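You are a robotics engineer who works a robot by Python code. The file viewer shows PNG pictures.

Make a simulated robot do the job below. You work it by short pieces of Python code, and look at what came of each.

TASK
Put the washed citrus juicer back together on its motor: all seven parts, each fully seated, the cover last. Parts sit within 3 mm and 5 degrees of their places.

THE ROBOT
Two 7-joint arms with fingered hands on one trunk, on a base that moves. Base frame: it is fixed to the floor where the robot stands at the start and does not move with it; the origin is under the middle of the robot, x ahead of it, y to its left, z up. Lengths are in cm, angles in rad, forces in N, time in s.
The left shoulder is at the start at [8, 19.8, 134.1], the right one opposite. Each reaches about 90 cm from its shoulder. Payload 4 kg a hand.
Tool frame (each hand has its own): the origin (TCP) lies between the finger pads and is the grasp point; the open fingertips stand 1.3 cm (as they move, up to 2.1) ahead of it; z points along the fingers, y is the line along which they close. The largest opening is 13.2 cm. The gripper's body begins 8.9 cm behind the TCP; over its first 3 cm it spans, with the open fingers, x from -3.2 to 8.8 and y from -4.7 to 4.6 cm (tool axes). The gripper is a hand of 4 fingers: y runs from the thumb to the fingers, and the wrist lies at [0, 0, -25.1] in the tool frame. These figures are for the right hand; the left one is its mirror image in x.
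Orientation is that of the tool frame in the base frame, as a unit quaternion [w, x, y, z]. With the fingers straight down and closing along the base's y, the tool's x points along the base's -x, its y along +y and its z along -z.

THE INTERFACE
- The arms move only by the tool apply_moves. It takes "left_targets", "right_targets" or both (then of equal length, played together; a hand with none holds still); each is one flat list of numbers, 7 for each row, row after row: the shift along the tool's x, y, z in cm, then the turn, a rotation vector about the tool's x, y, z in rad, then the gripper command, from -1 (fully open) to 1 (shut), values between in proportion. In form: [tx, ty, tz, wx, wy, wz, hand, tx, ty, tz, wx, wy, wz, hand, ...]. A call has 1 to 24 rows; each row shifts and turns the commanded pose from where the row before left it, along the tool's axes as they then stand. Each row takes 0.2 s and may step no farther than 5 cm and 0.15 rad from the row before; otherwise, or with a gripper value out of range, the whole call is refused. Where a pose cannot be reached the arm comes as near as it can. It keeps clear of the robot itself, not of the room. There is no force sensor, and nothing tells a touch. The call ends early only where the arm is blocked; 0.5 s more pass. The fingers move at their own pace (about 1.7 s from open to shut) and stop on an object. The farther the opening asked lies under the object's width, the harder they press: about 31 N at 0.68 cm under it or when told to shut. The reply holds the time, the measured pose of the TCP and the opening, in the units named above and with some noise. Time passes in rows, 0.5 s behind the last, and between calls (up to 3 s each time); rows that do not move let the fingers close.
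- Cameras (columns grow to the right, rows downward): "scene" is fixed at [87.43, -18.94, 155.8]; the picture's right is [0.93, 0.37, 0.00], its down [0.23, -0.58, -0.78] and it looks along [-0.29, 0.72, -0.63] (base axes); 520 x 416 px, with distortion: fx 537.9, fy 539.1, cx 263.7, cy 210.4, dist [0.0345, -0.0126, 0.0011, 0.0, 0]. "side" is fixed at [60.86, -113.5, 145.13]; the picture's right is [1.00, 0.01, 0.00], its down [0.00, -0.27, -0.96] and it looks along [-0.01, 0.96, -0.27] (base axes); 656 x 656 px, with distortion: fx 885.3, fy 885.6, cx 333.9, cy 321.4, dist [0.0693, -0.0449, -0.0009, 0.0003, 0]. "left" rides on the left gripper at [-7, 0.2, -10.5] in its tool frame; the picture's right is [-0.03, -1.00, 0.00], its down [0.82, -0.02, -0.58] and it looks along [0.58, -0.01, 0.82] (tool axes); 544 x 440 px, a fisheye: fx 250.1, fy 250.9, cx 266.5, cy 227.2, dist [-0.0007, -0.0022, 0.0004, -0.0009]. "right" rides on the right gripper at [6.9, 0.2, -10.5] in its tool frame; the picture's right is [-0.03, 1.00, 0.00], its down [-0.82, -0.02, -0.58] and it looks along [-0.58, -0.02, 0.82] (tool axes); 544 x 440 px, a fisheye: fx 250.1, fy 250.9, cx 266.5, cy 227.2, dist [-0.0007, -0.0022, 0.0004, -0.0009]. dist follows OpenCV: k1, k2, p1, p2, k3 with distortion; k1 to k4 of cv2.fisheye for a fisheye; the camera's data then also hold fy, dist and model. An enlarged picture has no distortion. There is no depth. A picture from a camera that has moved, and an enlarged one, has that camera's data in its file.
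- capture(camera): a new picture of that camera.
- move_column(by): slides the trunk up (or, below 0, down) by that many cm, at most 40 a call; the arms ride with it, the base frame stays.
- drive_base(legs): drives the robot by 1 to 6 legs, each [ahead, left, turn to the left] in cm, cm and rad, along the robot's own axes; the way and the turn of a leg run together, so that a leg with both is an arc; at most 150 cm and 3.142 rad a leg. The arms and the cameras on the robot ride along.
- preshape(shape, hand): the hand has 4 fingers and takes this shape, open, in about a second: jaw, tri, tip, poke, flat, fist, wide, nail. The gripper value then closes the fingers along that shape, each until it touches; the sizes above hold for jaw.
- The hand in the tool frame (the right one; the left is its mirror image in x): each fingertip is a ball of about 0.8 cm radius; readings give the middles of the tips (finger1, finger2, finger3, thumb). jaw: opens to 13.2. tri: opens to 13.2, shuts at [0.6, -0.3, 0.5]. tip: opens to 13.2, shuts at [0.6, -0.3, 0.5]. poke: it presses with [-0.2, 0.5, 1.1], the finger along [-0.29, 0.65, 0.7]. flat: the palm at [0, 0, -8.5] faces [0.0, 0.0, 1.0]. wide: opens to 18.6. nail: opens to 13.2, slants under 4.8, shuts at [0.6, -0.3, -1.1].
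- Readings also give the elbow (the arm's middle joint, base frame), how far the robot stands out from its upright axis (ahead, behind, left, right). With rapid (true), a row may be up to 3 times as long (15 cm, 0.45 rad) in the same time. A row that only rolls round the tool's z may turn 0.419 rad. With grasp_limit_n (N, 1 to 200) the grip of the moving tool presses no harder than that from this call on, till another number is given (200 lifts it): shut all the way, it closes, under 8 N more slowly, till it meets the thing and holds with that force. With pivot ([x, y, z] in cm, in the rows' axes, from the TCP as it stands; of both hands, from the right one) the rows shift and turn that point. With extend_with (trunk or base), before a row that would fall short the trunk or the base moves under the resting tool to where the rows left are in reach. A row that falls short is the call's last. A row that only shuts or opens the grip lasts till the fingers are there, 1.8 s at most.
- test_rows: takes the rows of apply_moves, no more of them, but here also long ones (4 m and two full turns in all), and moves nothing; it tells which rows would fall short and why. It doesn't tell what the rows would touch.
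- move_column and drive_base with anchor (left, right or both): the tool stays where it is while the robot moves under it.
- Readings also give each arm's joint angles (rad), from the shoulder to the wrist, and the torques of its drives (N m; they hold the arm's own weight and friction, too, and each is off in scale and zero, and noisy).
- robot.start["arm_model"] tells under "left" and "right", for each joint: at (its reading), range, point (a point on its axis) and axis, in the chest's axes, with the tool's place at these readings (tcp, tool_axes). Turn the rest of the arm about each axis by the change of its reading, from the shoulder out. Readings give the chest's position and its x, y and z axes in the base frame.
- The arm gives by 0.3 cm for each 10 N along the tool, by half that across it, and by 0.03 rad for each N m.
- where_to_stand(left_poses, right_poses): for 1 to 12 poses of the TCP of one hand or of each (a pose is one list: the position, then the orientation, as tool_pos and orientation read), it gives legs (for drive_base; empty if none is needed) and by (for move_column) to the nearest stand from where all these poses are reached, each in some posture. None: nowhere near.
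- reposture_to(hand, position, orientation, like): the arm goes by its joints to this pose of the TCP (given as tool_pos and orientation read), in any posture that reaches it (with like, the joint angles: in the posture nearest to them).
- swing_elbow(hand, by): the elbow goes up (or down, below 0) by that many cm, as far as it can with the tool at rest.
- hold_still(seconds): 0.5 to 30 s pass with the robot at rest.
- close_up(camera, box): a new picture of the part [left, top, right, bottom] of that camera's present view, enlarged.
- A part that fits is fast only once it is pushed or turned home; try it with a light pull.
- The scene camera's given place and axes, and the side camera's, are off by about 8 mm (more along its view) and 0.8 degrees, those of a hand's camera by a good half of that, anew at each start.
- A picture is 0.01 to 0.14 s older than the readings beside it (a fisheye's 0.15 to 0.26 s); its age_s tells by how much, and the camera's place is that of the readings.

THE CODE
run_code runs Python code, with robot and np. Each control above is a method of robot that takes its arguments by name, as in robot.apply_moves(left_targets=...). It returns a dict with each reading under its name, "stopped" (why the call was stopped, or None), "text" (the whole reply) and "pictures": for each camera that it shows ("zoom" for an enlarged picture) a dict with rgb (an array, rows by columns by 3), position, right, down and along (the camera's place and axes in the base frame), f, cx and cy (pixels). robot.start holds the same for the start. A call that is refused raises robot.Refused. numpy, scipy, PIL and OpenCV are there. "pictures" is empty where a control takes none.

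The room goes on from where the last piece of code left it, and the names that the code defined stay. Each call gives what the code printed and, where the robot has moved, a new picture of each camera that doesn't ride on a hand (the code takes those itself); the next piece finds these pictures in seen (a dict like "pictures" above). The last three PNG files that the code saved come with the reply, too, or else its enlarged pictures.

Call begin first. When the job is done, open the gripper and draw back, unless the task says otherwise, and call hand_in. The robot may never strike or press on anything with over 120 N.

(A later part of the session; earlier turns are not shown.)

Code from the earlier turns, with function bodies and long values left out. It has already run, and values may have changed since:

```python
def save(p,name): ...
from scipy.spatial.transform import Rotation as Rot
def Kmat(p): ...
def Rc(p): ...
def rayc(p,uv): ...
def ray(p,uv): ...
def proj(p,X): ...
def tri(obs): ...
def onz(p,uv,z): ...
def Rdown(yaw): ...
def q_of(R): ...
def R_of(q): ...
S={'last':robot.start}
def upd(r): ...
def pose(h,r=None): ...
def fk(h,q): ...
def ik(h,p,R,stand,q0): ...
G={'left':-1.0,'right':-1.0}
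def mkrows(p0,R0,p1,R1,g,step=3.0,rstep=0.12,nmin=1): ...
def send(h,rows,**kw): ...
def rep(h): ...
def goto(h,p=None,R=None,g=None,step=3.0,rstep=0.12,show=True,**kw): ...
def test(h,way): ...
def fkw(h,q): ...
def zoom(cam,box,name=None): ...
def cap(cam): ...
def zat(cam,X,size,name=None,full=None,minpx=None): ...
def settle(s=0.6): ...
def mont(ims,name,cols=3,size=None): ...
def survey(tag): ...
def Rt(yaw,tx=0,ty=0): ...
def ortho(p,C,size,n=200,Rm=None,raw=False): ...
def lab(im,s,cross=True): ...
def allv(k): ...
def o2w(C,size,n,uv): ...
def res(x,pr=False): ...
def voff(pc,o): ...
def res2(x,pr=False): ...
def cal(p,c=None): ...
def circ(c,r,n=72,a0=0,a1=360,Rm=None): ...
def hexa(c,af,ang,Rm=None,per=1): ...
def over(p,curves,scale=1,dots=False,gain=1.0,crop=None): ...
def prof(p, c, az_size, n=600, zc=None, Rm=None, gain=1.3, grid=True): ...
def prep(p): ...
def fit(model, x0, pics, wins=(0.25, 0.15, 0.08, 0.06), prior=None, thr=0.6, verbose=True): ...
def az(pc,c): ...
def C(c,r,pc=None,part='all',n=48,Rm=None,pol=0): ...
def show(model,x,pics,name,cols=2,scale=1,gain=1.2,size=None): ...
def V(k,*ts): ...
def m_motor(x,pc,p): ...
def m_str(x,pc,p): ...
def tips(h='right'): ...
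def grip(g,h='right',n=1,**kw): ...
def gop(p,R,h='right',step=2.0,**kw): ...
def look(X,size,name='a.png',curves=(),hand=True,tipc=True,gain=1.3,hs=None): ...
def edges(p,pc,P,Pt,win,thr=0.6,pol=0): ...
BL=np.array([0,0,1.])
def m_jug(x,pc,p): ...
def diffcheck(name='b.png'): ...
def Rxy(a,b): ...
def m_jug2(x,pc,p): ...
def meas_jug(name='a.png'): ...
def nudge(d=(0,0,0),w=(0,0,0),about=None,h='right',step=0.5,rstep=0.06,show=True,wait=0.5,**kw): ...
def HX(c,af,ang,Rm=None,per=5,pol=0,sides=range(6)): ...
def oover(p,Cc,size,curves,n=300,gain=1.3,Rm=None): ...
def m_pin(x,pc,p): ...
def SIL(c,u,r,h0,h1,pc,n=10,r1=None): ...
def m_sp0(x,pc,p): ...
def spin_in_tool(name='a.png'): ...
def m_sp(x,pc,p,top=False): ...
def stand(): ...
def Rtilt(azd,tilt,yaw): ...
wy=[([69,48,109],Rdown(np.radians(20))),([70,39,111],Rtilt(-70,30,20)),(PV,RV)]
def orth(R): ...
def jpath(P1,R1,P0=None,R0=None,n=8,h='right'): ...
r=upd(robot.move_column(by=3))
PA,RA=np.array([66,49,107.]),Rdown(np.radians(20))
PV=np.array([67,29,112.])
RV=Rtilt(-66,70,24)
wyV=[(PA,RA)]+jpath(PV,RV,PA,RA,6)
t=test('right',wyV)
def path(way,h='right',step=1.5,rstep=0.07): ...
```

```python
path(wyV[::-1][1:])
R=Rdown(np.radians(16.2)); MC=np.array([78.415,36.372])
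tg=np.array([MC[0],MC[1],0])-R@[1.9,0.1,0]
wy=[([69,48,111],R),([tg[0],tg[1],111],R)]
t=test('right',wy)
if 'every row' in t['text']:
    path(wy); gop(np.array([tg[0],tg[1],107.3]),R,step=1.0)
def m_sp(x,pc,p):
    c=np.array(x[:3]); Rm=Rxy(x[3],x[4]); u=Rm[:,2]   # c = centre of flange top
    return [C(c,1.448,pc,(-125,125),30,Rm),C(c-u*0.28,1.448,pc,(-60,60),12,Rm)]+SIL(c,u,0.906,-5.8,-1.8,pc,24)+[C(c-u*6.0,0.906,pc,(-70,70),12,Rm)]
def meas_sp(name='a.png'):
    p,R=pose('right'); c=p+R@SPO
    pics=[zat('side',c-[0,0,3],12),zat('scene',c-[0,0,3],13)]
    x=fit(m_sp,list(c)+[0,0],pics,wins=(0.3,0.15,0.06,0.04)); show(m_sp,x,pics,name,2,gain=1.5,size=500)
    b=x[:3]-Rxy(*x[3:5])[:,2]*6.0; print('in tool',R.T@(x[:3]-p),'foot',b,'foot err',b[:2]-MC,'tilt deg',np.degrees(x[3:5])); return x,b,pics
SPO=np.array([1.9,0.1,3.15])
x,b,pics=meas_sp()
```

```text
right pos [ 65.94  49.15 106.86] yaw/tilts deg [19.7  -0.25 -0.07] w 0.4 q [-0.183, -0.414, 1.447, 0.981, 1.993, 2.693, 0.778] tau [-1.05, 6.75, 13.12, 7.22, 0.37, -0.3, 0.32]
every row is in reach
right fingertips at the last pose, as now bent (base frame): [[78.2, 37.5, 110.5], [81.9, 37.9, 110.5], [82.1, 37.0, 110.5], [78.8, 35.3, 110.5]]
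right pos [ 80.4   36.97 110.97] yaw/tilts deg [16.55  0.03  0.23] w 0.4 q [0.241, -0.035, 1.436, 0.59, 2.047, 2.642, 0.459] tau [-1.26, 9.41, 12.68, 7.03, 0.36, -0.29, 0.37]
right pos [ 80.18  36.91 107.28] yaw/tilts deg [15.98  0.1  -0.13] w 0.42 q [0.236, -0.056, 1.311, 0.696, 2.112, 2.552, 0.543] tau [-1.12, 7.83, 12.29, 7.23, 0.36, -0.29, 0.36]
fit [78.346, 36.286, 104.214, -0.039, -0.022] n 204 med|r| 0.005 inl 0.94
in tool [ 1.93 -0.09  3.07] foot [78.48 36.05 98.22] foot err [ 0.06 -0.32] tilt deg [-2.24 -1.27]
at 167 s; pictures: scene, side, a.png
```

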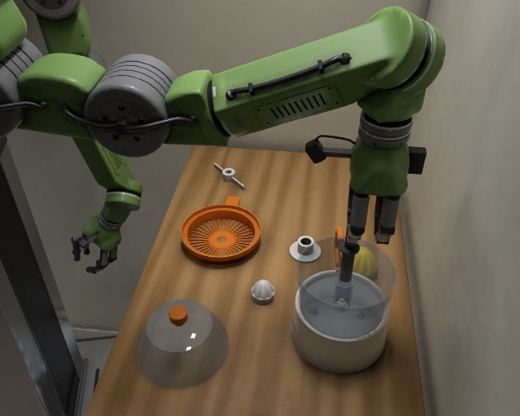

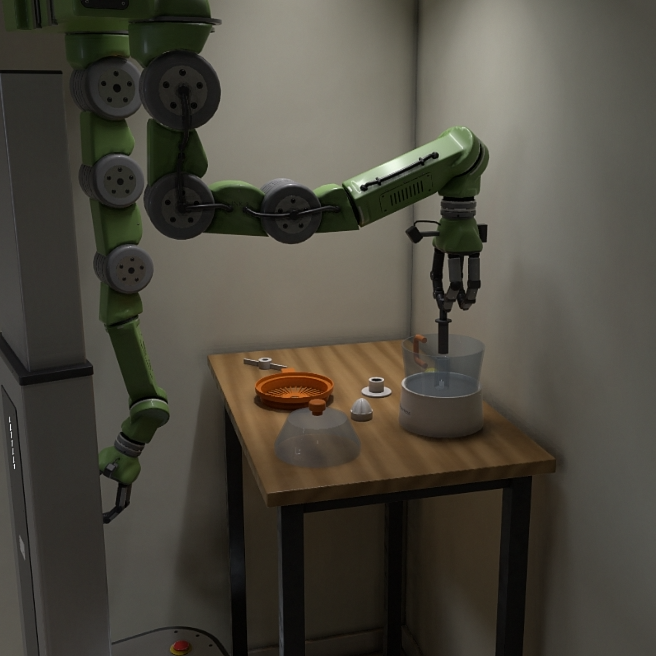

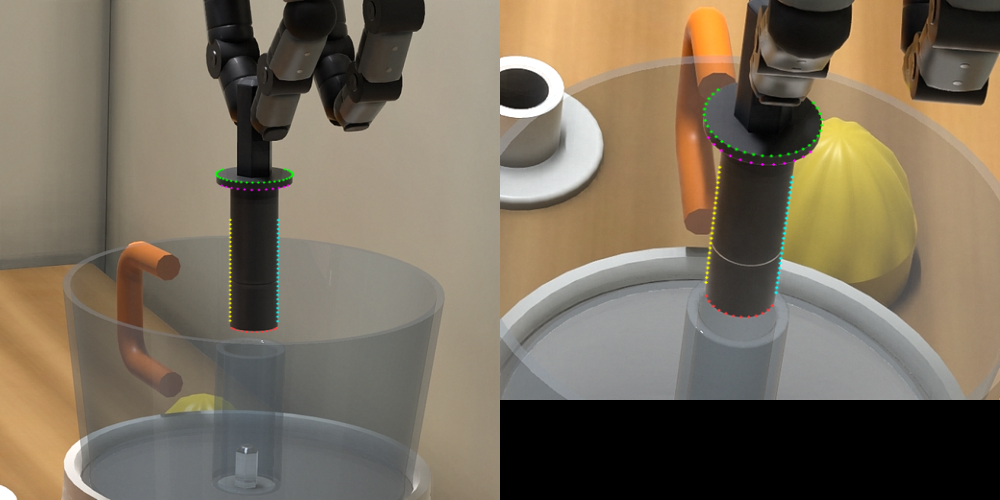

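```python
nudge([MC[0]-b[0],MC[1]-b[1],-0.4],[-x[3],-x[4],0],about=b,rstep=0.02)
p,R=pose('right'); SPO=np.array([1.93,-0.09,3.07])
x,b,pics=meas_sp()
def sp_yaw(x,name='b.png'):
    c=x[:3]+Rxy(*x[3:5])[:,2]*3.527; q=zat('right',c,5); f=lambda y,pc,p:[HX([y[0],y[1],c[2]],1.22,y[2],Rxy(*x[3:5]))]
    y=fit(f,[c[0],c[1],16],[q],wins=(0.2,0.12,0.06,0.04)); mont([over(q,[f(y,0,0)[0][0]],dots=True,gain=1.5)],name,size=400); return y
y=sp_yaw(x)
xt=fit(lambda x,pc,p:[C(x,1.325,pc,n=36,pol=BL),C(x,1.03,pc,n=36,pol=-BL)],[78.42,36.37,97.18],pics,wins=(0.1,0.06,0.04))
```

```text
right pos [ 80.33  36.93 107.  ] yaw/tilts deg [16.42  1.19  1.8 ] w 0.42 q [0.258, -0.04, 1.288, 0.695, 2.154, 2.552, 0.531] tau [-1.25, 8.88, 12.99, 6.74, 0.44, -0.25, 0.3]
fit [78.437, 36.334, 103.887, -0.001, -0.006] n 204 med|r| 0.008 inl 0.96
in tool [ 1.95 -0.15  3.13] foot [78.47 36.33 97.89] foot err [ 0.06 -0.04] tilt deg [-0.06 -0.33]
fit [78.549, 36.361, 18.441] n 30 med|r| 0.008 inl 0.87
fit [78.425, 36.385, 97.197] n 121 med|r| 0.013 inl 0.72
at 168 s; pictures: scene, side, a.png, b.png
```

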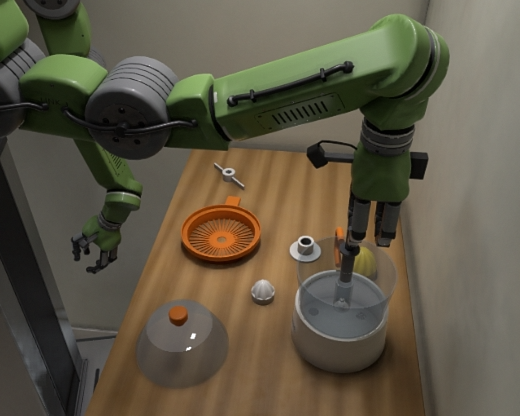

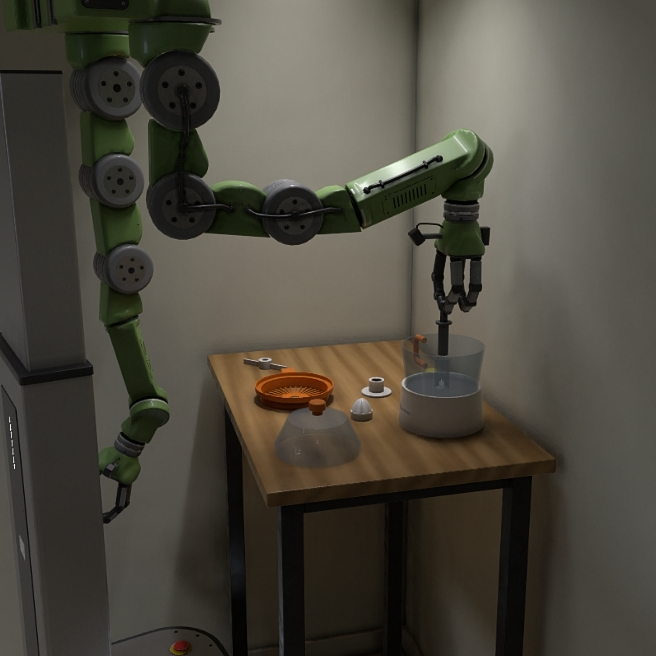

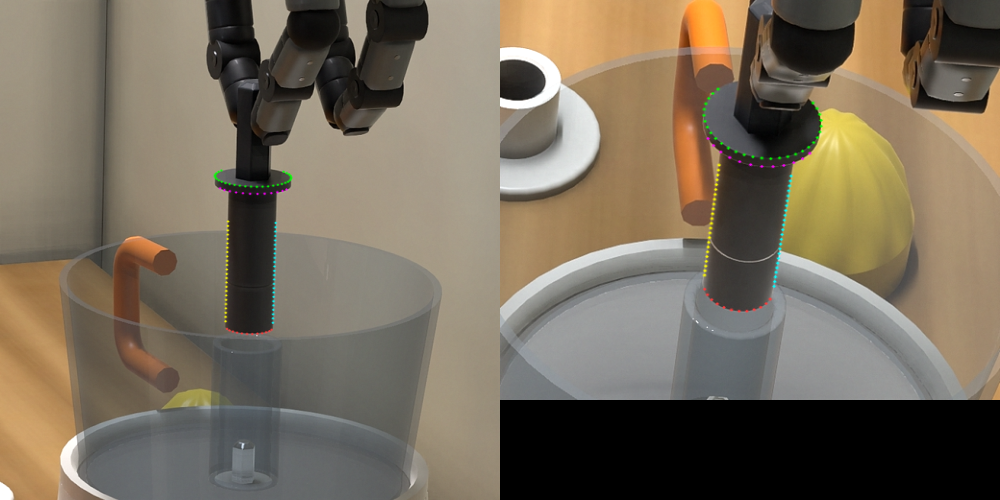

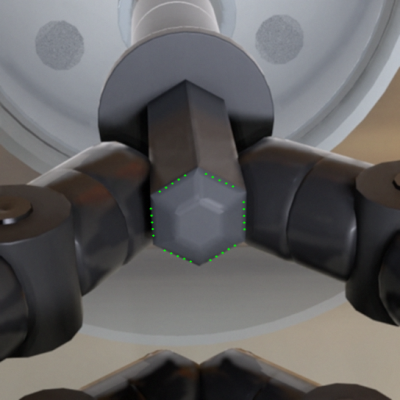

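```python
nudge([MC[0]-b[0],MC[1]-b[1],-0.3],[0,0.005,np.radians(-1.3)],about=b,rstep=0.02)
x,b,pics=meas_sp()
if np.linalg.norm(b[:2]-MC)<0.07:
    nudge([MC[0]-b[0],MC[1]-b[1],-1.0],step=0.25); x,b,pics=meas_sp()
    if b[2]<96.8:
        nudge([0,0,93.5-b[2]],step=0.4); x,b,pics=meas_sp()
```

```text
right pos [ 80.45  36.9  106.56] yaw/tilts deg [15.15  1.42  2.01] w 0.38 q [0.262, -0.033, 1.267, 0.705, 2.164, 2.546, 0.555] tau [-0.51, 8.45, 13.01, 7.05, 0.56, -0.19, 0.35]
fit [78.459, 36.398, 103.472, 0.017, 0.003] n 204 med|r| 0.007 inl 0.96
in tool [ 2.01 -0.09  3.12] foot [78.44 36.5  97.47] foot err [0.03 0.13] tilt deg [0.97 0.15]
at 169 s; pictures: scene, side, a.png
```

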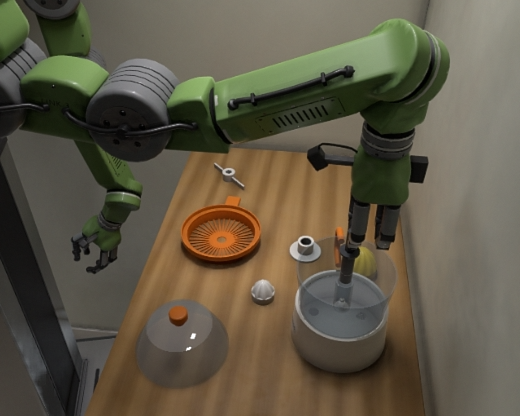

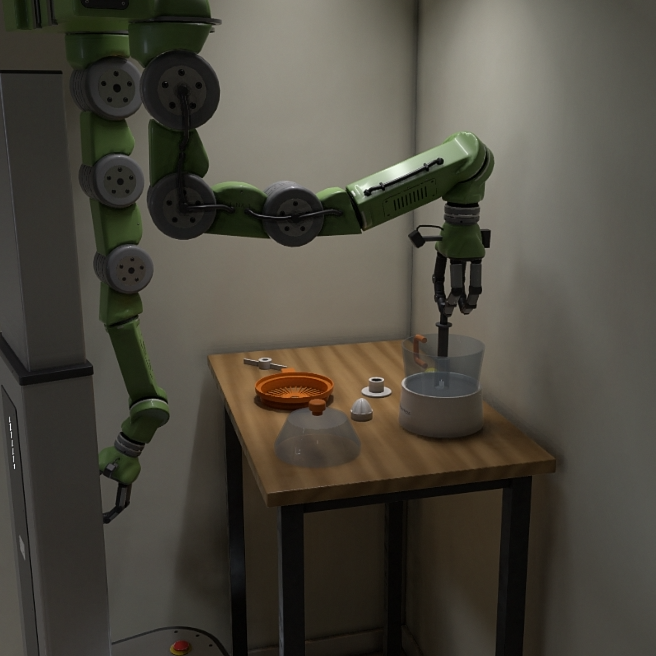

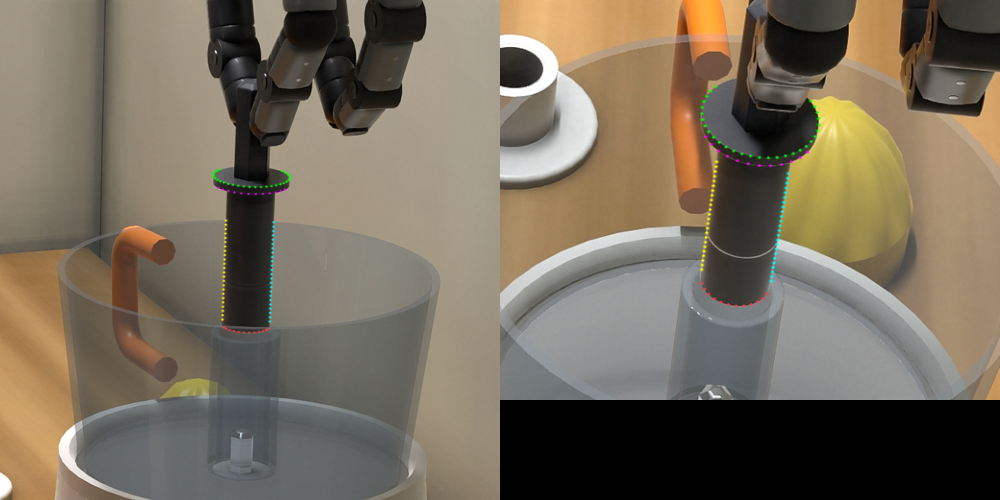

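```python
def m_spL(x,pc,p):
    c=np.array(x[:3]); Rm=Rxy(x[3],x[4]); u=Rm[:,2]
    return [C(c,1.448,pc,(-125,125),30,Rm),C(c-u*0.28,1.448,pc,(-60,60),12,Rm)]+SIL(c,u,0.906,-5.8,-1.8,pc,24)+[C(c-u*x[5],0.906,pc,(-70,70),16,Rm),C(c-u*x[6],0.906,pc,(-60,60),12,Rm)]
for i in range(2):
    pics=[zat('side',x[:3]-[0,0,3],12),zat('scene',x[:3]-[0,0,3],13)]
    y=fit(m_spL,list(x)+[6.0,4.2],pics,wins=(0.1,0.06,0.04))
q=zat('right',[78.42,36.37,97.3],5)
mont([oover(q,[78.42,36.37,97.2],4,[],500),oover(pics[1],[78.42,36.37,97.2],4,[circ([78.425,36.385,97.2],1.03,40),circ(b,0.906,40)],500)],'a.png',2)
```

```text
fit [78.459, 36.411, 103.455, 0.008, 0.004, 5.953, 4.156] n 236 med|r| 0.005 inl 0.96
fit [78.46, 36.41, 103.455, 0.008, 0.004, 5.953, 4.158] n 235 med|r| 0.005 inl 0.96
at 169 s; pictures: a.png
```

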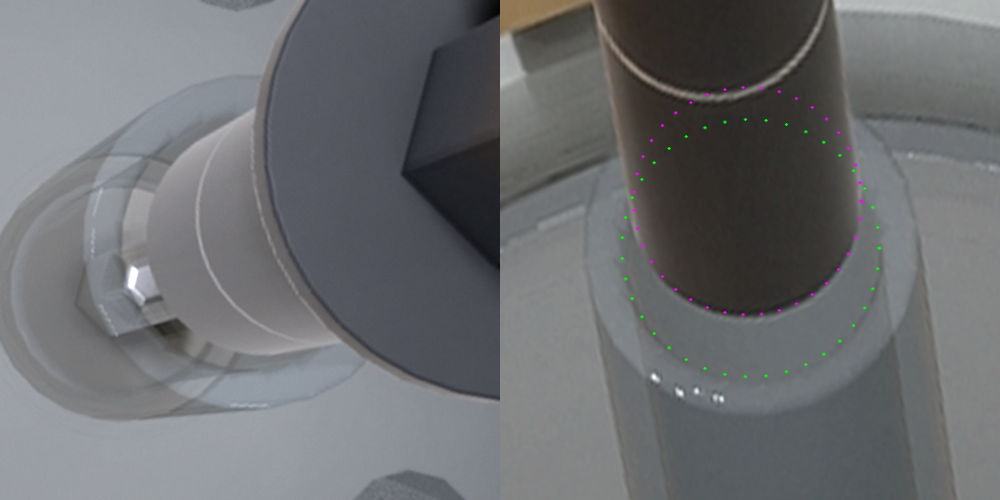

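```python
def m_sp(x,pc,p): return m_spL(list(x[:5])+[5.95,4.157],pc,p)
def meas_sp(name='a.png'):
    p,R=pose('right'); c=p+R@SPO
    pics=[zat('side',c-[0,0,3],12),zat('scene',c-[0,0,3],13)]
    x=fit(m_sp,list(c)+[0,0],pics,wins=(0.25,0.15,0.06,0.04)); show(m_sp,x,pics,name,2,gain=1.5,size=500)
    b=x[:3]-Rxy(*x[3:5])[:,2]*5.95; print('in tool',R.T@(x[:3]-p),'foot',b,'foot err',b[:2]-MC,'tilt deg',np.degrees(x[3:5])); return x,b,pics
SPO=np.array([1.97,-0.1,3.12])
nudge([-0.03,-0.06,-0.1]); x,b,pics=meas_sp()
if np.linalg.norm(b[:2]-MC)<0.08:
    nudge([0,0,-0.7],step=0.2); x,b,pics=meas_sp()
    if b[2]<96.85:
        nudge([0,0,93.5-b[2]],step=0.4); x,b,pics=meas_sp()
```

```text
right pos [ 80.39  36.8  106.44] yaw/tilts deg [15.15  1.42  2.01] w 0.38 q [0.262, -0.038, 1.269, 0.709, 2.166, 2.545, 0.555] tau [-1.04, 8.76, 12.56, 7.07, 0.48, -0.18, 0.29]
fit [78.393, 36.36, 103.363, 0.009, 0.005] n 236 med|r| 0.005 inl 0.93
in tool [ 2.   -0.03  3.11] foot [78.36 36.41 97.41] foot err [-0.05  0.04] tilt deg [0.5  0.28]
right pos [ 80.27  36.63 105.89] yaw/tilts deg [15.04  1.31  2.02] w 0.38 q [0.264, -0.044, 1.248, 0.726, 2.18, 2.527, 0.567] tau [-1.82, 8.8, 12.72, 7.09, 0.39, -0.22, 0.48]
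fit [78.335, 36.288, 102.686, 0.008, -0.001] n 236 med|r| 0.006 inl 0.91
in tool [1.92 0.04 3.23] foot [78.34 36.34 96.74] foot err [-0.07 -0.03] tilt deg [ 0.48 -0.08]
right pos [ 80.2   36.59 102.62] yaw/tilts deg [15.04  1.31  2.02] w 0.38 q [0.262, -0.038, 1.138, 0.785, 2.25, 2.433, 0.637] tau [-1.47, 8.33, 12.58, 6.97, 0.38, -0.26, 0.38]
fit [78.339, 36.341, 99.496, 0.009, -0.005] n 236 med|r| 0.011 inl 0.92
in tool [1.82 0.12 3.16] foot [78.37 36.4  93.55] foot err [-0.05  0.02] tilt deg [ 0.54 -0.3 ]
at 174 s; pictures: scene, side, a.png
```

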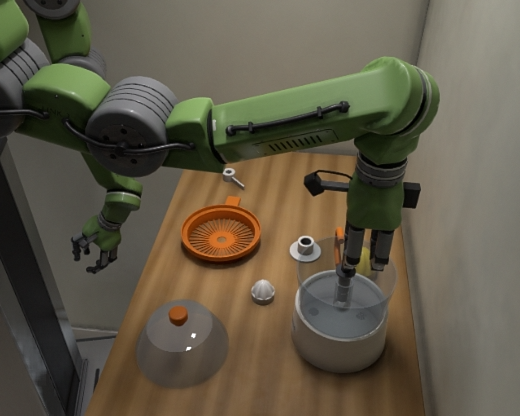

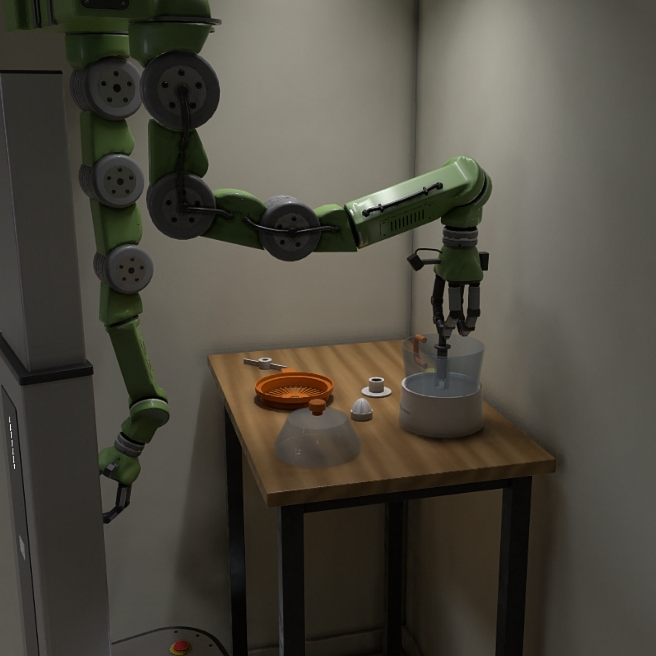

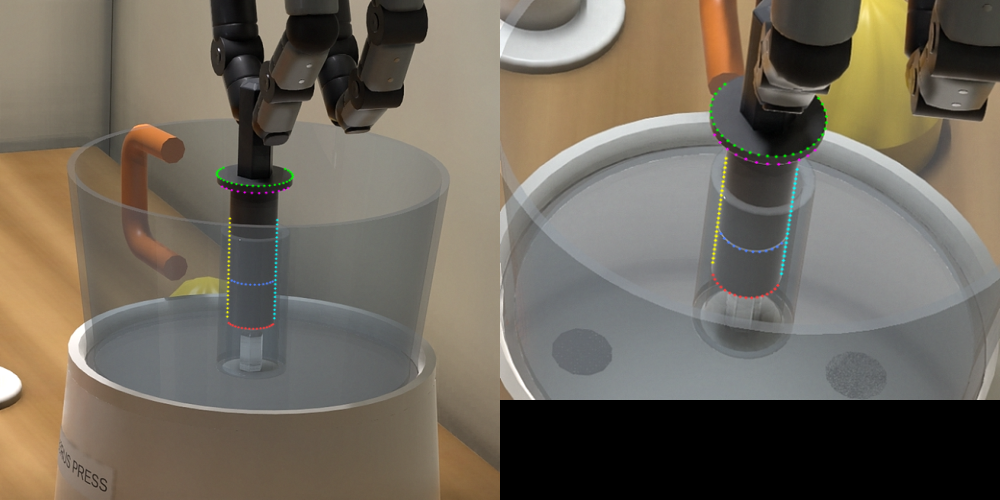

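```python
nudge([0.06,0,-0.8],step=0.15); x,b,pics=meas_sp()
if b[2]<92.9:
    nudge([0,0,91.85-b[2]],step=0.2); x,b,pics=meas_sp()
    nudge([0,0,-0.3],step=0.1); x,b,pics=meas_sp(); y=sp_yaw(x)
```

```text
right pos [ 80.36  36.74 101.97] yaw/tilts deg [15.04  1.31  2.02] w 0.38 q [0.264, -0.033, 1.108, 0.796, 2.269, 2.409, 0.654] tau [-1.8, 8.42, 12.86, 7.44, 0.45, -0.11, 0.41]
fit [78.397, 36.326, 98.722, 0.003, 0.006] n 235 med|r| 0.008 inl 0.89
in tool [ 1.96 -0.02  3.28] foot [78.36 36.34 92.77] foot err [-0.05 -0.03] tilt deg [0.17 0.34]
right pos [ 80.31  36.69 100.85] yaw/tilts deg [15.15  1.32  2.14] w 0.37 q [0.264, -0.03, 1.077, 0.808, 2.29, 2.379, 0.675] tau [-2.11, 8.58, 12.2, 7.66, 0.3, -0.17, 0.35]
fit [78.393, 36.285, 97.759, 0.01, 0.008] n 235 med|r| 0.010 inl 0.91
in tool [ 1.92 -0.02  3.12] foot [78.35 36.35 91.81] foot err [-0.07 -0.03] tilt deg [0.58 0.44]
right pos [ 80.18  36.81 100.79] yaw/tilts deg [15.15  1.31  2.02] w 0.37 q [0.262, -0.033, 1.072, 0.812, 2.292, 2.374, 0.679] tau [-1.99, 8.83, 11.21, 7.41, 0.49, -0.29, 0.37]
fit [78.336, 36.316, 97.599, 0.019, -0.002] n 230 med|r| 0.008 inl 0.91
in tool [ 1.87 -0.12  3.21] foot [78.35 36.43 91.65] foot err [-0.06  0.06] tilt deg [ 1.09 -0.14]
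fit [78.375, 36.418, 15.455] n 30 med|r| 0.006 inl 0.83
at 180 s; pictures: scene, side, a.png, b.png
```

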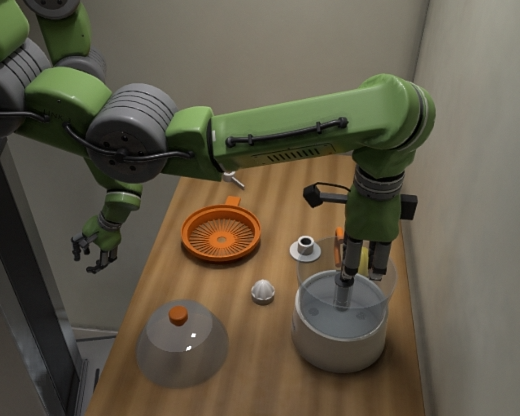

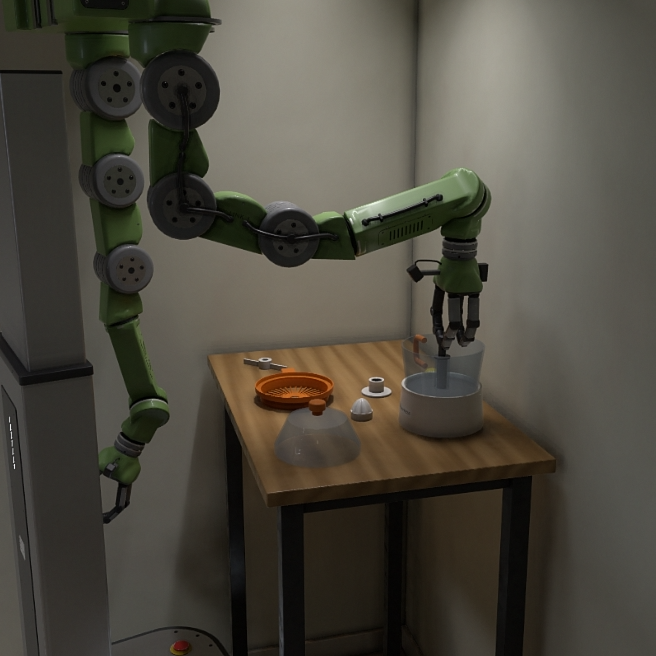

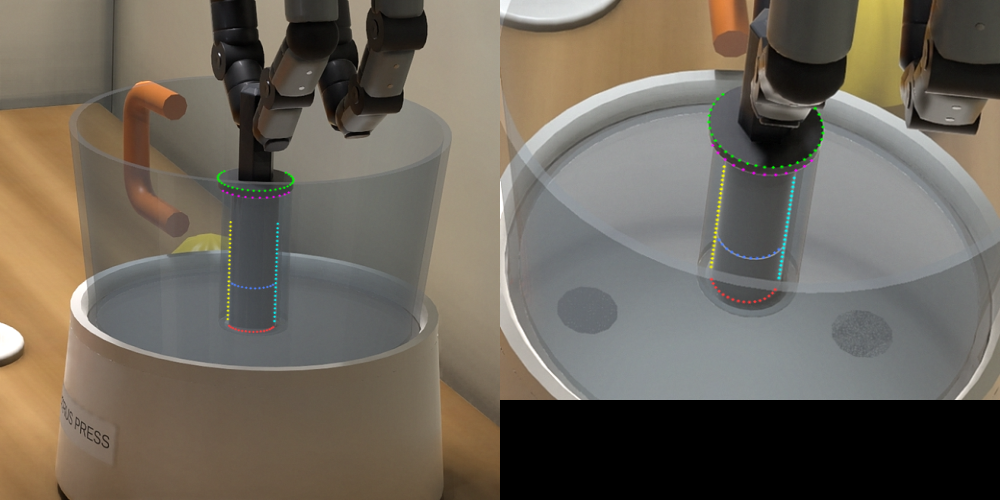

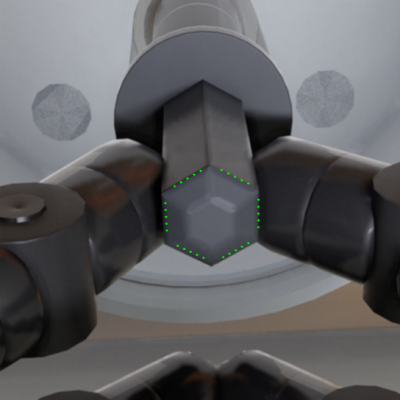

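```python
nudge([0.05,0.03,0.05],show=False)
grip(0.55); settle(0.5)
nudge([0,0,6],step=1.0)
def meas_sp_free(name='a.png',c=None,hand=True):
    c=np.array([MC[0],MC[1],97.6])
    pics=[zat('side',c-[0,0,1],12),zat('scene',c-[0,0,1],13)]
    f=lambda x,pc,p: m_sp(x,pc,p)+[HX(np.array(x[:3])+Rxy(*x[3:5])[:,2]*3.527,1.22,x[5],Rxy(*x[3:5]),4)]
    x=fit(f,list(c)+[0,0,16],pics,wins=(0.15,0.06,0.04)); show(f,x,pics,name,2,gain=1.5,size=500); return x
goto('right',[74,40,108],Rdown(np.radians(16)),step=2); settle()
x=meas_sp_free(); y=sp_yaw(x)
```

```text
w 2.99 tips [[1.79, 2.35, 0.5], [-1.84, 2.34, 0.58], [-1.83, -2.2, 0.47], [1.8, -2.42, 0.51]]
right pos [ 80.23  36.81 106.61] yaw/tilts deg [15.04  1.32  2.14] w 2.99 q [0.26, -0.037, 1.26, 0.723, 2.149, 2.566, 0.539] tau [-1.48, 8.31, 12.52, 7.39, 0.38, -0.15, 0.39]
right pos [ 74.27  40.14 108.11] yaw/tilts deg [15.87  0.24  0.08] w 3.01 q [0.124, -0.295, 1.468, 0.831, 2.016, 2.676, 0.559] tau [-1.82, 7.83, 12.67, 5.51, 0.31, -0.08, 0.32]
fit [78.377, 36.397, 97.575, -0.003, -0.007, 14.44] n 283 med|r| 0.012 inl 0.87
fit [78.441, 36.525, 25.472] n 22 med|r| 0.007 inl 1.00
at 187 s; pictures: scene, side, a.png, b.png
```

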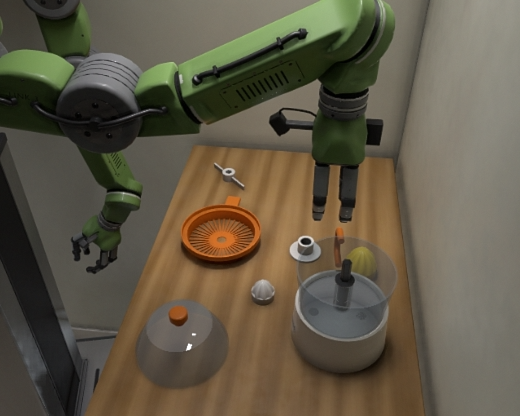

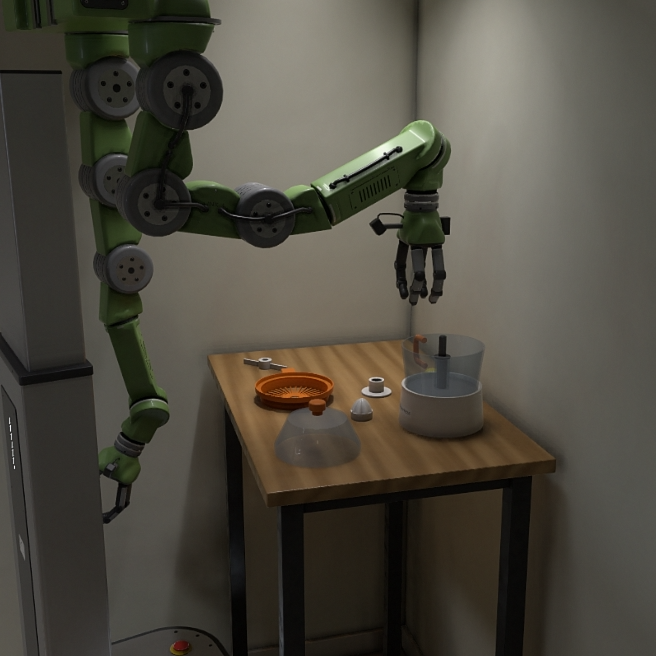

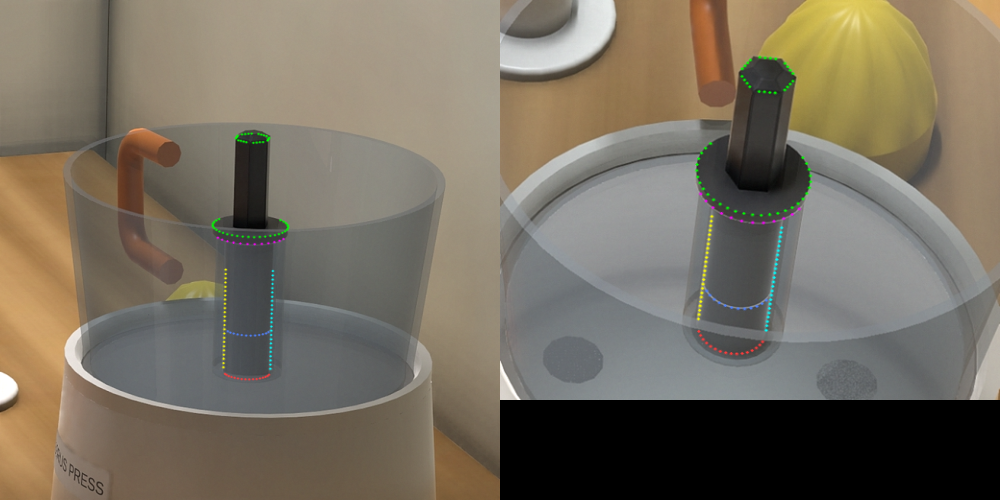

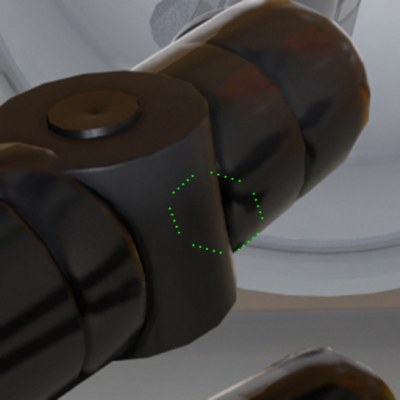

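```python
RD=np.array([1.,0,0])
def m_st0(x,pc,p):
    c=np.array(x[:3]); Rm=Rxy(x[3],x[4]); u=Rm[:,2]  # c = centre of rim top
    ro,ri,hs,hl,rl,hh,rh=x[5:12]
    out=[C(c,ro,pc,(-70,70),30,Rm,pol=RD),C(c,ri,pc,(110,250),30,Rm,pol=-RD),C(c-u*hl,rl,pc,(110,250),30,Rm,pol=-RD),C(c-u*hs,ro,pc,(-70,70),30,Rm,pol=RD)]
    if p['cam']=='scene': out+=[C(c-u*hh,rh,pc,(100,260),14,Rm,pol=-RD)]
    out+=SIL(c,u,ro,-0.95,-0.2,pc,6)
    return out
pics=[zat('side',[51.53,49.41,86.5],19),zat('scene',[51.53,49.41,86.5],19)]
xs=fit(m_st0,[51.53,49.41,87.67,0,0,7.6,7.42,1.17,0.66,6.55,2.5,0.9],pics,wins=(0.15,0.1,0.06,0.04),prior=[1,1,1,0.003,0.003]+[1]*7); show(m_st0,xs,pics,'a.png',2,size=600)
mont([lab(ortho(V('strainer','v5')[0],[51.53,53.41,87.0],20,500),''),lab(ortho(pics[1],[51.53,53.41,87.0],20,500),''),lab(ortho(zat('scene',[76,43,98],16),[76,43,98.3],16,500),'')],'b.png',3)
goto('right',[60,50,104],Rdown(-0.3)); upd(robot.preshape(shape='wide',hand='right')); G['right']=-0.85
gop(np.array([xs[0],xs[1],94]),Rdown(np.radians(-45)))
```

```text
fit [51.464, 49.407, 87.7, 0.001, -0.001, 7.6, 7.452, 0.996, 0.699, 6.523, 2.499, 0.773] n 285 med|r| 0.004 inl 0.96
right pos [ 59.89  49.88 103.8 ] yaw/tilts deg [-17.02  -0.32  -0.16] w 3.01 q [-0.309, -0.581, 1.391, 1.173, 2.059, 2.615, 1.614] tau [-1.66, 5.24, 12.29, 6.62, 0.37, -0.33, 0.31]
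right pos [51.37 49.59 93.82] yaw/tilts deg [-44.77   0.09  -0.21] w 17.35 q [-0.51, -0.564, 0.848, 1.576, 2.251, 2.37, 2.487] tau [-1.68, 2.42, 9.1, 7.11, 0.52, -0.22, 0.3]
at 194 s; pictures: scene, side, a.png, b.png
```

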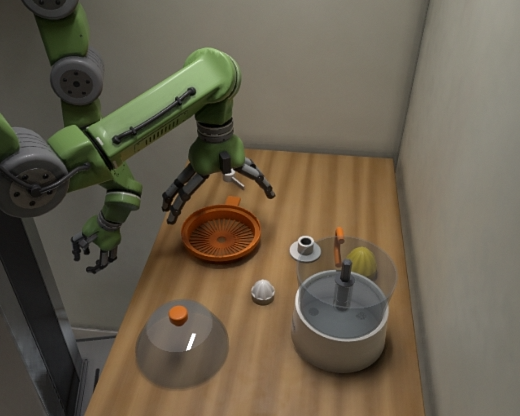

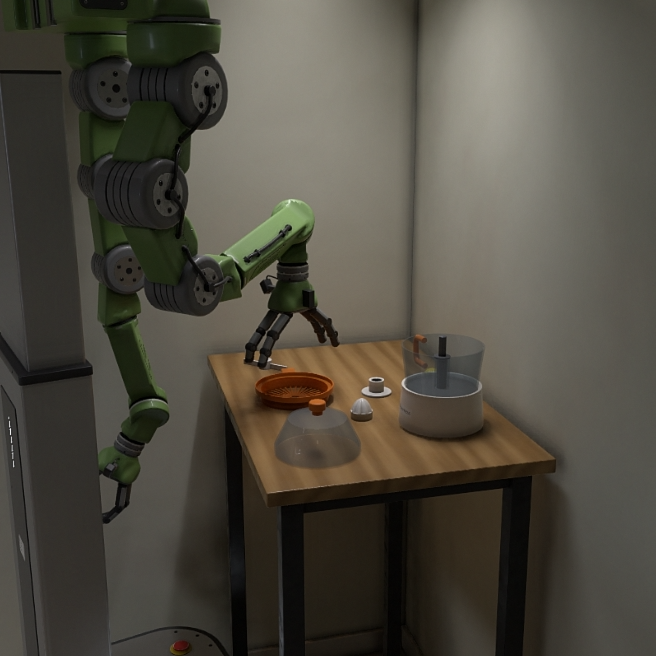

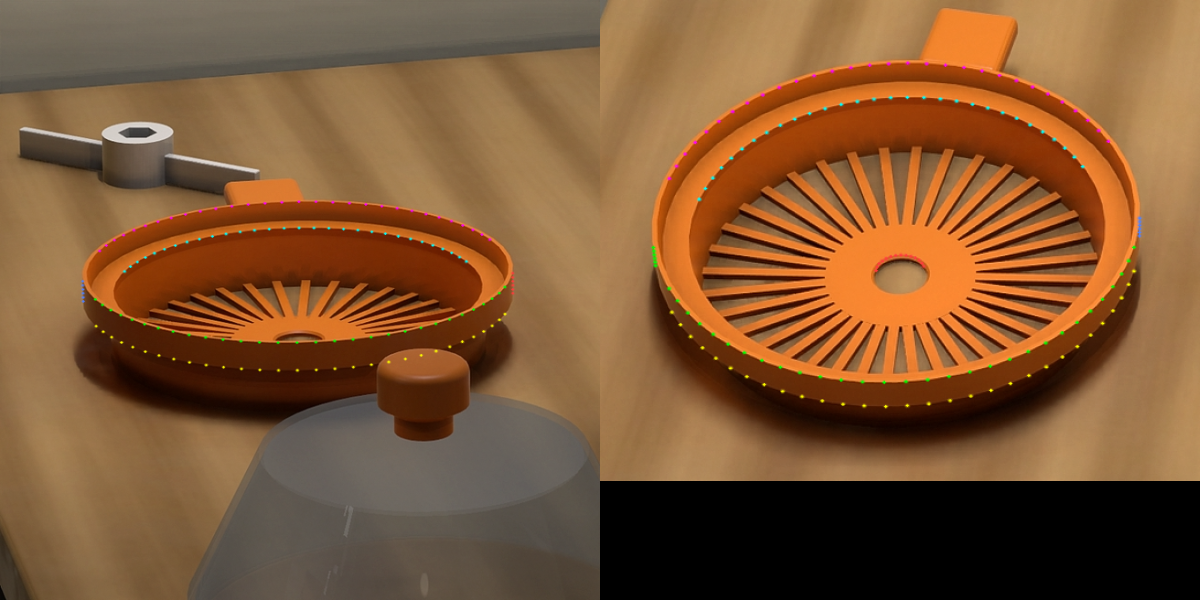

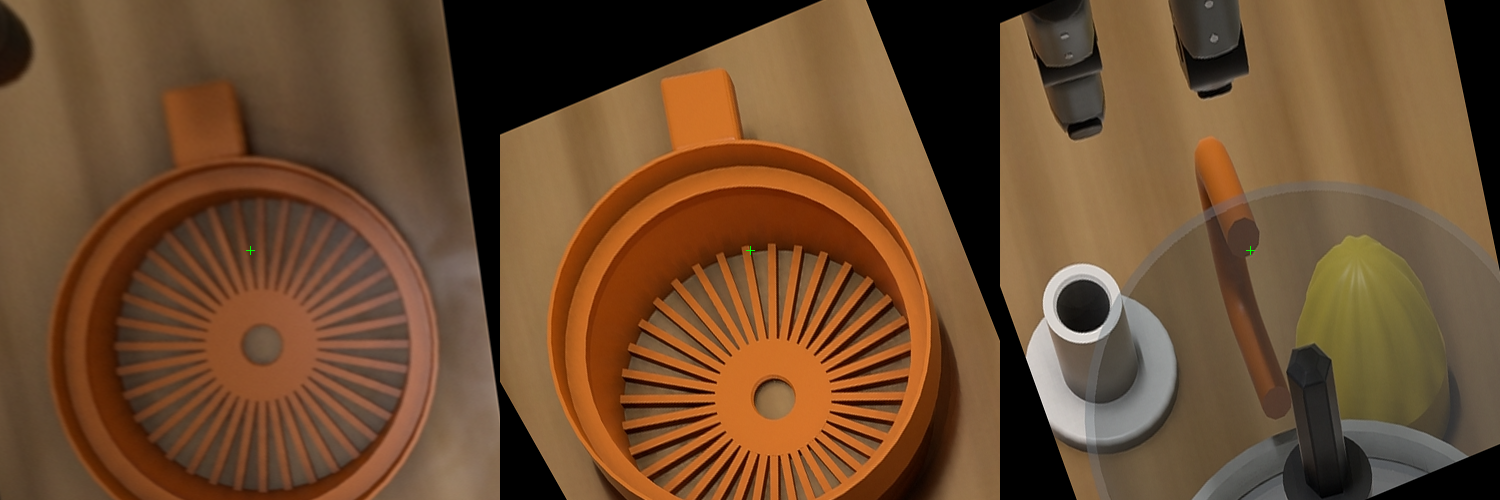

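```python
STD=list(xs[5:12])
def m_st(x,pc,p): return m_st0(list(x[:5])+STD,pc,p)
def meas_st(c,name='a.png',wins=(0.25,0.15,0.08,0.04),tp=False):
    c=np.array(c,float); pics=[zat('side',c-[0,0,1],19),zat('scene',c-[0,0,1],19)]
    x=fit(m_st,list(c)+[0,0],pics,wins=wins); show(m_st,x,pics,name,2,gain=1.3,size=560); return x,pics
G['right']=-0.78
gop(np.array([xs[0],xs[1],90]),Rdown(np.radians(-45)),step=1.0)
x,pics=meas_st(xs[:3])
if np.linalg.norm(x[:2]-xs[:2])<0.2:
    gop(np.array([xs[0],xs[1],87.35]),Rdown(np.radians(-45)),step=0.7)
    x,pics=meas_st(xs[:3]); print(tips())
```

```text
right pos [51.36 49.48 90.02] yaw/tilts deg [-45.28   0.47   0.07] w 16.55 q [-0.503, -0.51, 0.714, 1.566, 2.365, 2.211, 2.597] tau [-1.67, 3.22, 8.33, 6.22, 0.47, -0.28, 0.34]
fit [51.468, 49.398, 87.709, 0.001, -0.002] n 254 med|r| 0.004 inl 0.94
right pos [51.47 49.47 87.27] yaw/tilts deg [-45.03  -0.15   0.06] w 16.55 q [-0.508, -0.473, 0.637, 1.538, 2.421, 2.101, 2.658] tau [-1.25, 2.66, 8.34, 7.39, 0.39, -0.41, 0.41]
fit [51.464, 49.399, 87.707, 0.001, -0.002] n 227 med|r| 0.004 inl 0.86
[[56.56 57.22 87.9 ]
 [59.19 54.63 87.88]
 [46.26 41.89 87.83]
 [43.76 44.28 87.86]]
at 199 s; pictures: scene, side, a.png
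```

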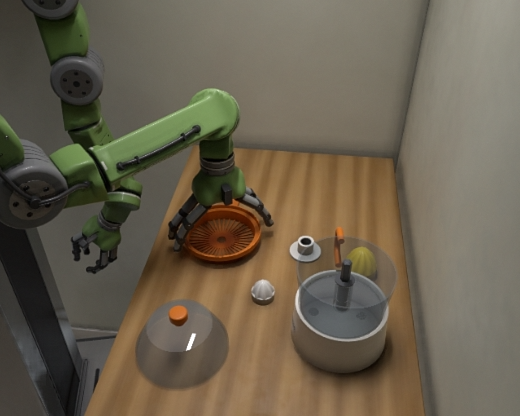

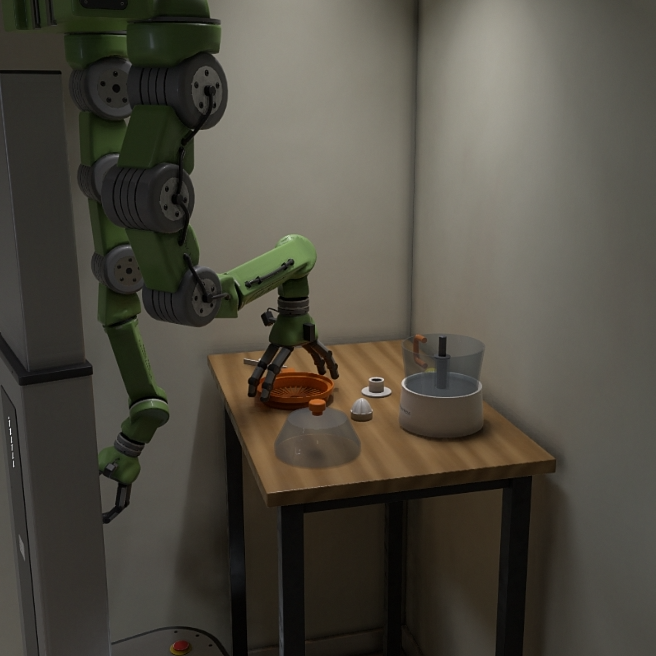

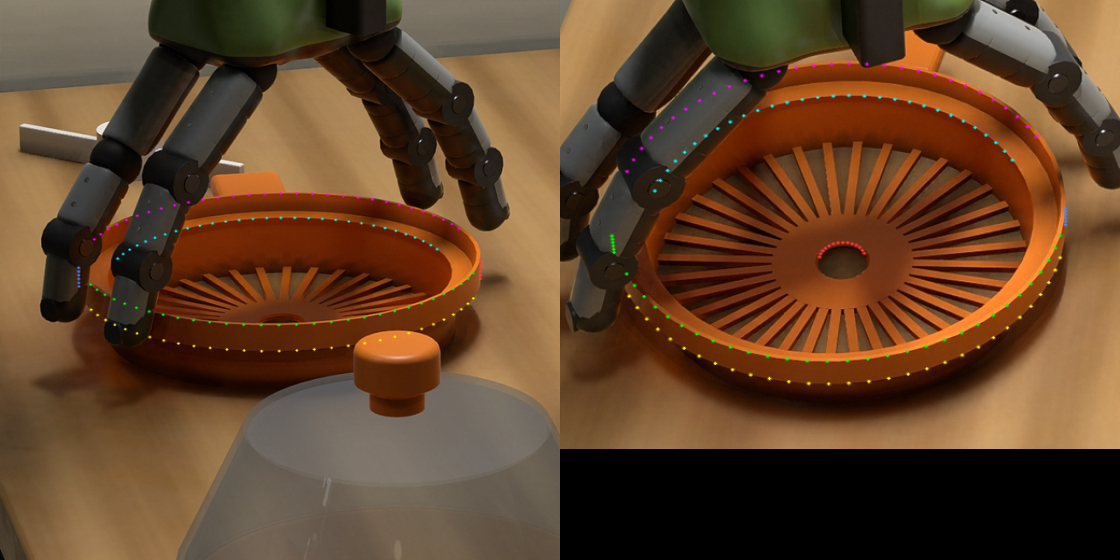

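```python
grip(1.0,grasp_limit_n=15); settle(1.0); print(S['last']['right_gripper_width'],S['last']['right_fingertips'])
x,pics=meas_st(xs[:3])
nudge([0,0,2],step=0.5)
x,pics=meas_st(xs[:3]+[0,0,2]); p,R=pose('right'); STO=R.T@(x[:3]-p); print(STO)
```

```text
w 14.79 tips [[1.73, 7.86, 0.15], [-1.82, 7.91, 0.18], [-1.86, -8.14, 0.14], [1.82, -8.09, 0.11]]
14.77 [[1.73, 7.86, 0.15], [-1.82, 7.91, 0.18], [-1.86, -8.14, 0.14], [1.82, -8.09, 0.11]]
fit [51.461, 49.418, 87.707, 0.001, -0.001] n 221 med|r| 0.004 inl 0.84
right pos [51.48 49.5  89.16] yaw/tilts deg [-44.77  -0.26   0.02] w 14.63 q [-0.508, -0.522, 0.735, 1.527, 2.386, 2.161, 2.623] tau [-0.34, 3.68, 8.81, 7.04, 0.45, -0.33, 0.27]
fit [51.464, 49.427, 89.507, -0.0, -0.003] n 214 med|r| 0.005 inl 0.86
[-0.04 -0.06 -0.35]
at 203 s; pictures: scene, side, a.png
```

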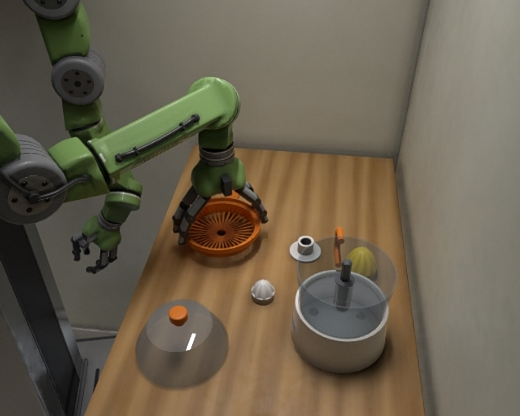

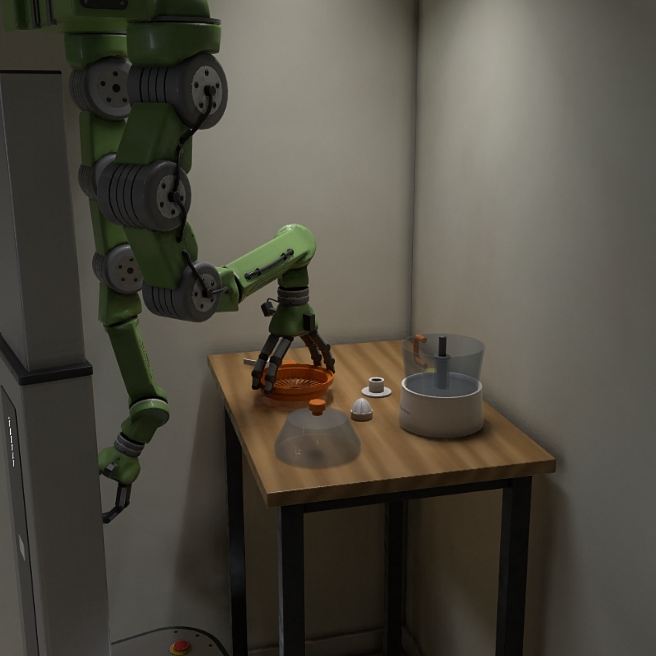

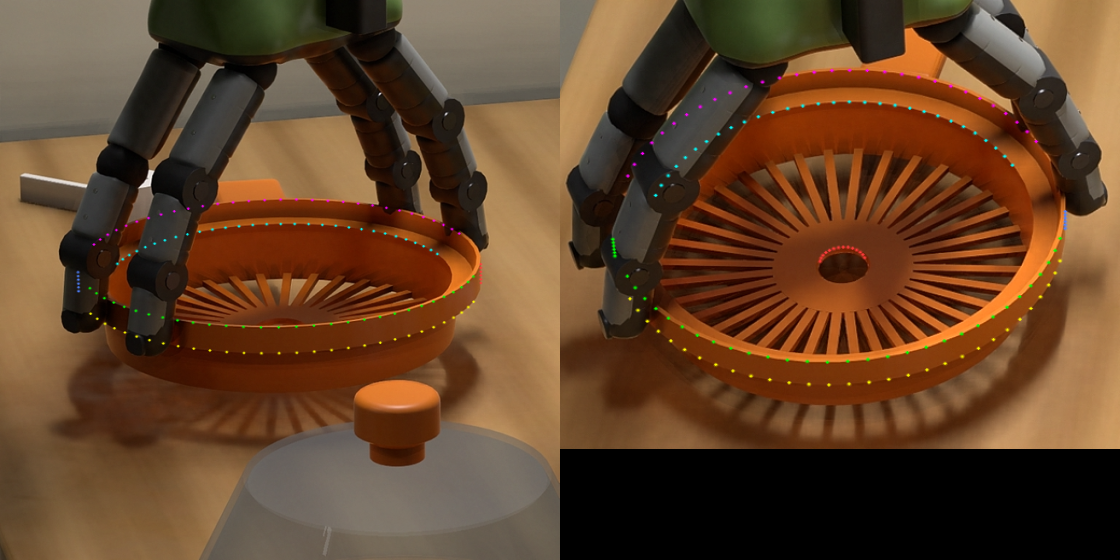

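```python
R=Rdown(np.radians(-35.3)); tg=np.array([MC[0],MC[1],105.3])-R@STO
wy=[([53,49.4,99],Rdown(np.radians(-44))),([61,47,106],Rdown(np.radians(-40))),([tg[0],tg[1],106.5],R)]
t=test('right',wy)
if 'every row' in t['text']:
    path(wy,step=2); gop(tg,R,step=0.7)
    p,R=pose('right'); x,pics=meas_st(p+R@STO); print('err',x[:2]-MC,np.degrees(x[3:5]))
```

```text
every row is in reach
right fingertips at the last pose, as now bent (base frame): [[81.6, 43.9, 106.3], [84.5, 41.8, 106.3], [75.2, 28.7, 106.4], [72.3, 30.9, 106.4]]
right pos [ 78.35  36.35 106.51] yaw/tilts deg [-35.53   0.18  -0.18] w 14.65 q [0.236, -0.168, 1.382, 0.728, 2.128, 2.534, 1.457] tau [-1.42, 8.09, 12.54, 6.79, 0.24, -0.19, 0.32]
right pos [ 78.32  36.33 105.01] yaw/tilts deg [-35.64  -0.18  -0.18] w 14.68 q [0.236, -0.173, 1.326, 0.773, 2.164, 2.487, 1.494] tau [-0.64, 8.29, 13.7, 7.87, 0.32, -0.16, 0.2]
fit [78.431, 36.339, 105.29, 0.005, 0.004] n 199 med|r| 0.007 inl 0.77
err [ 0.02 -0.03] [0.28 0.21]
at 212 s; pictures: scene, side, a.png
```

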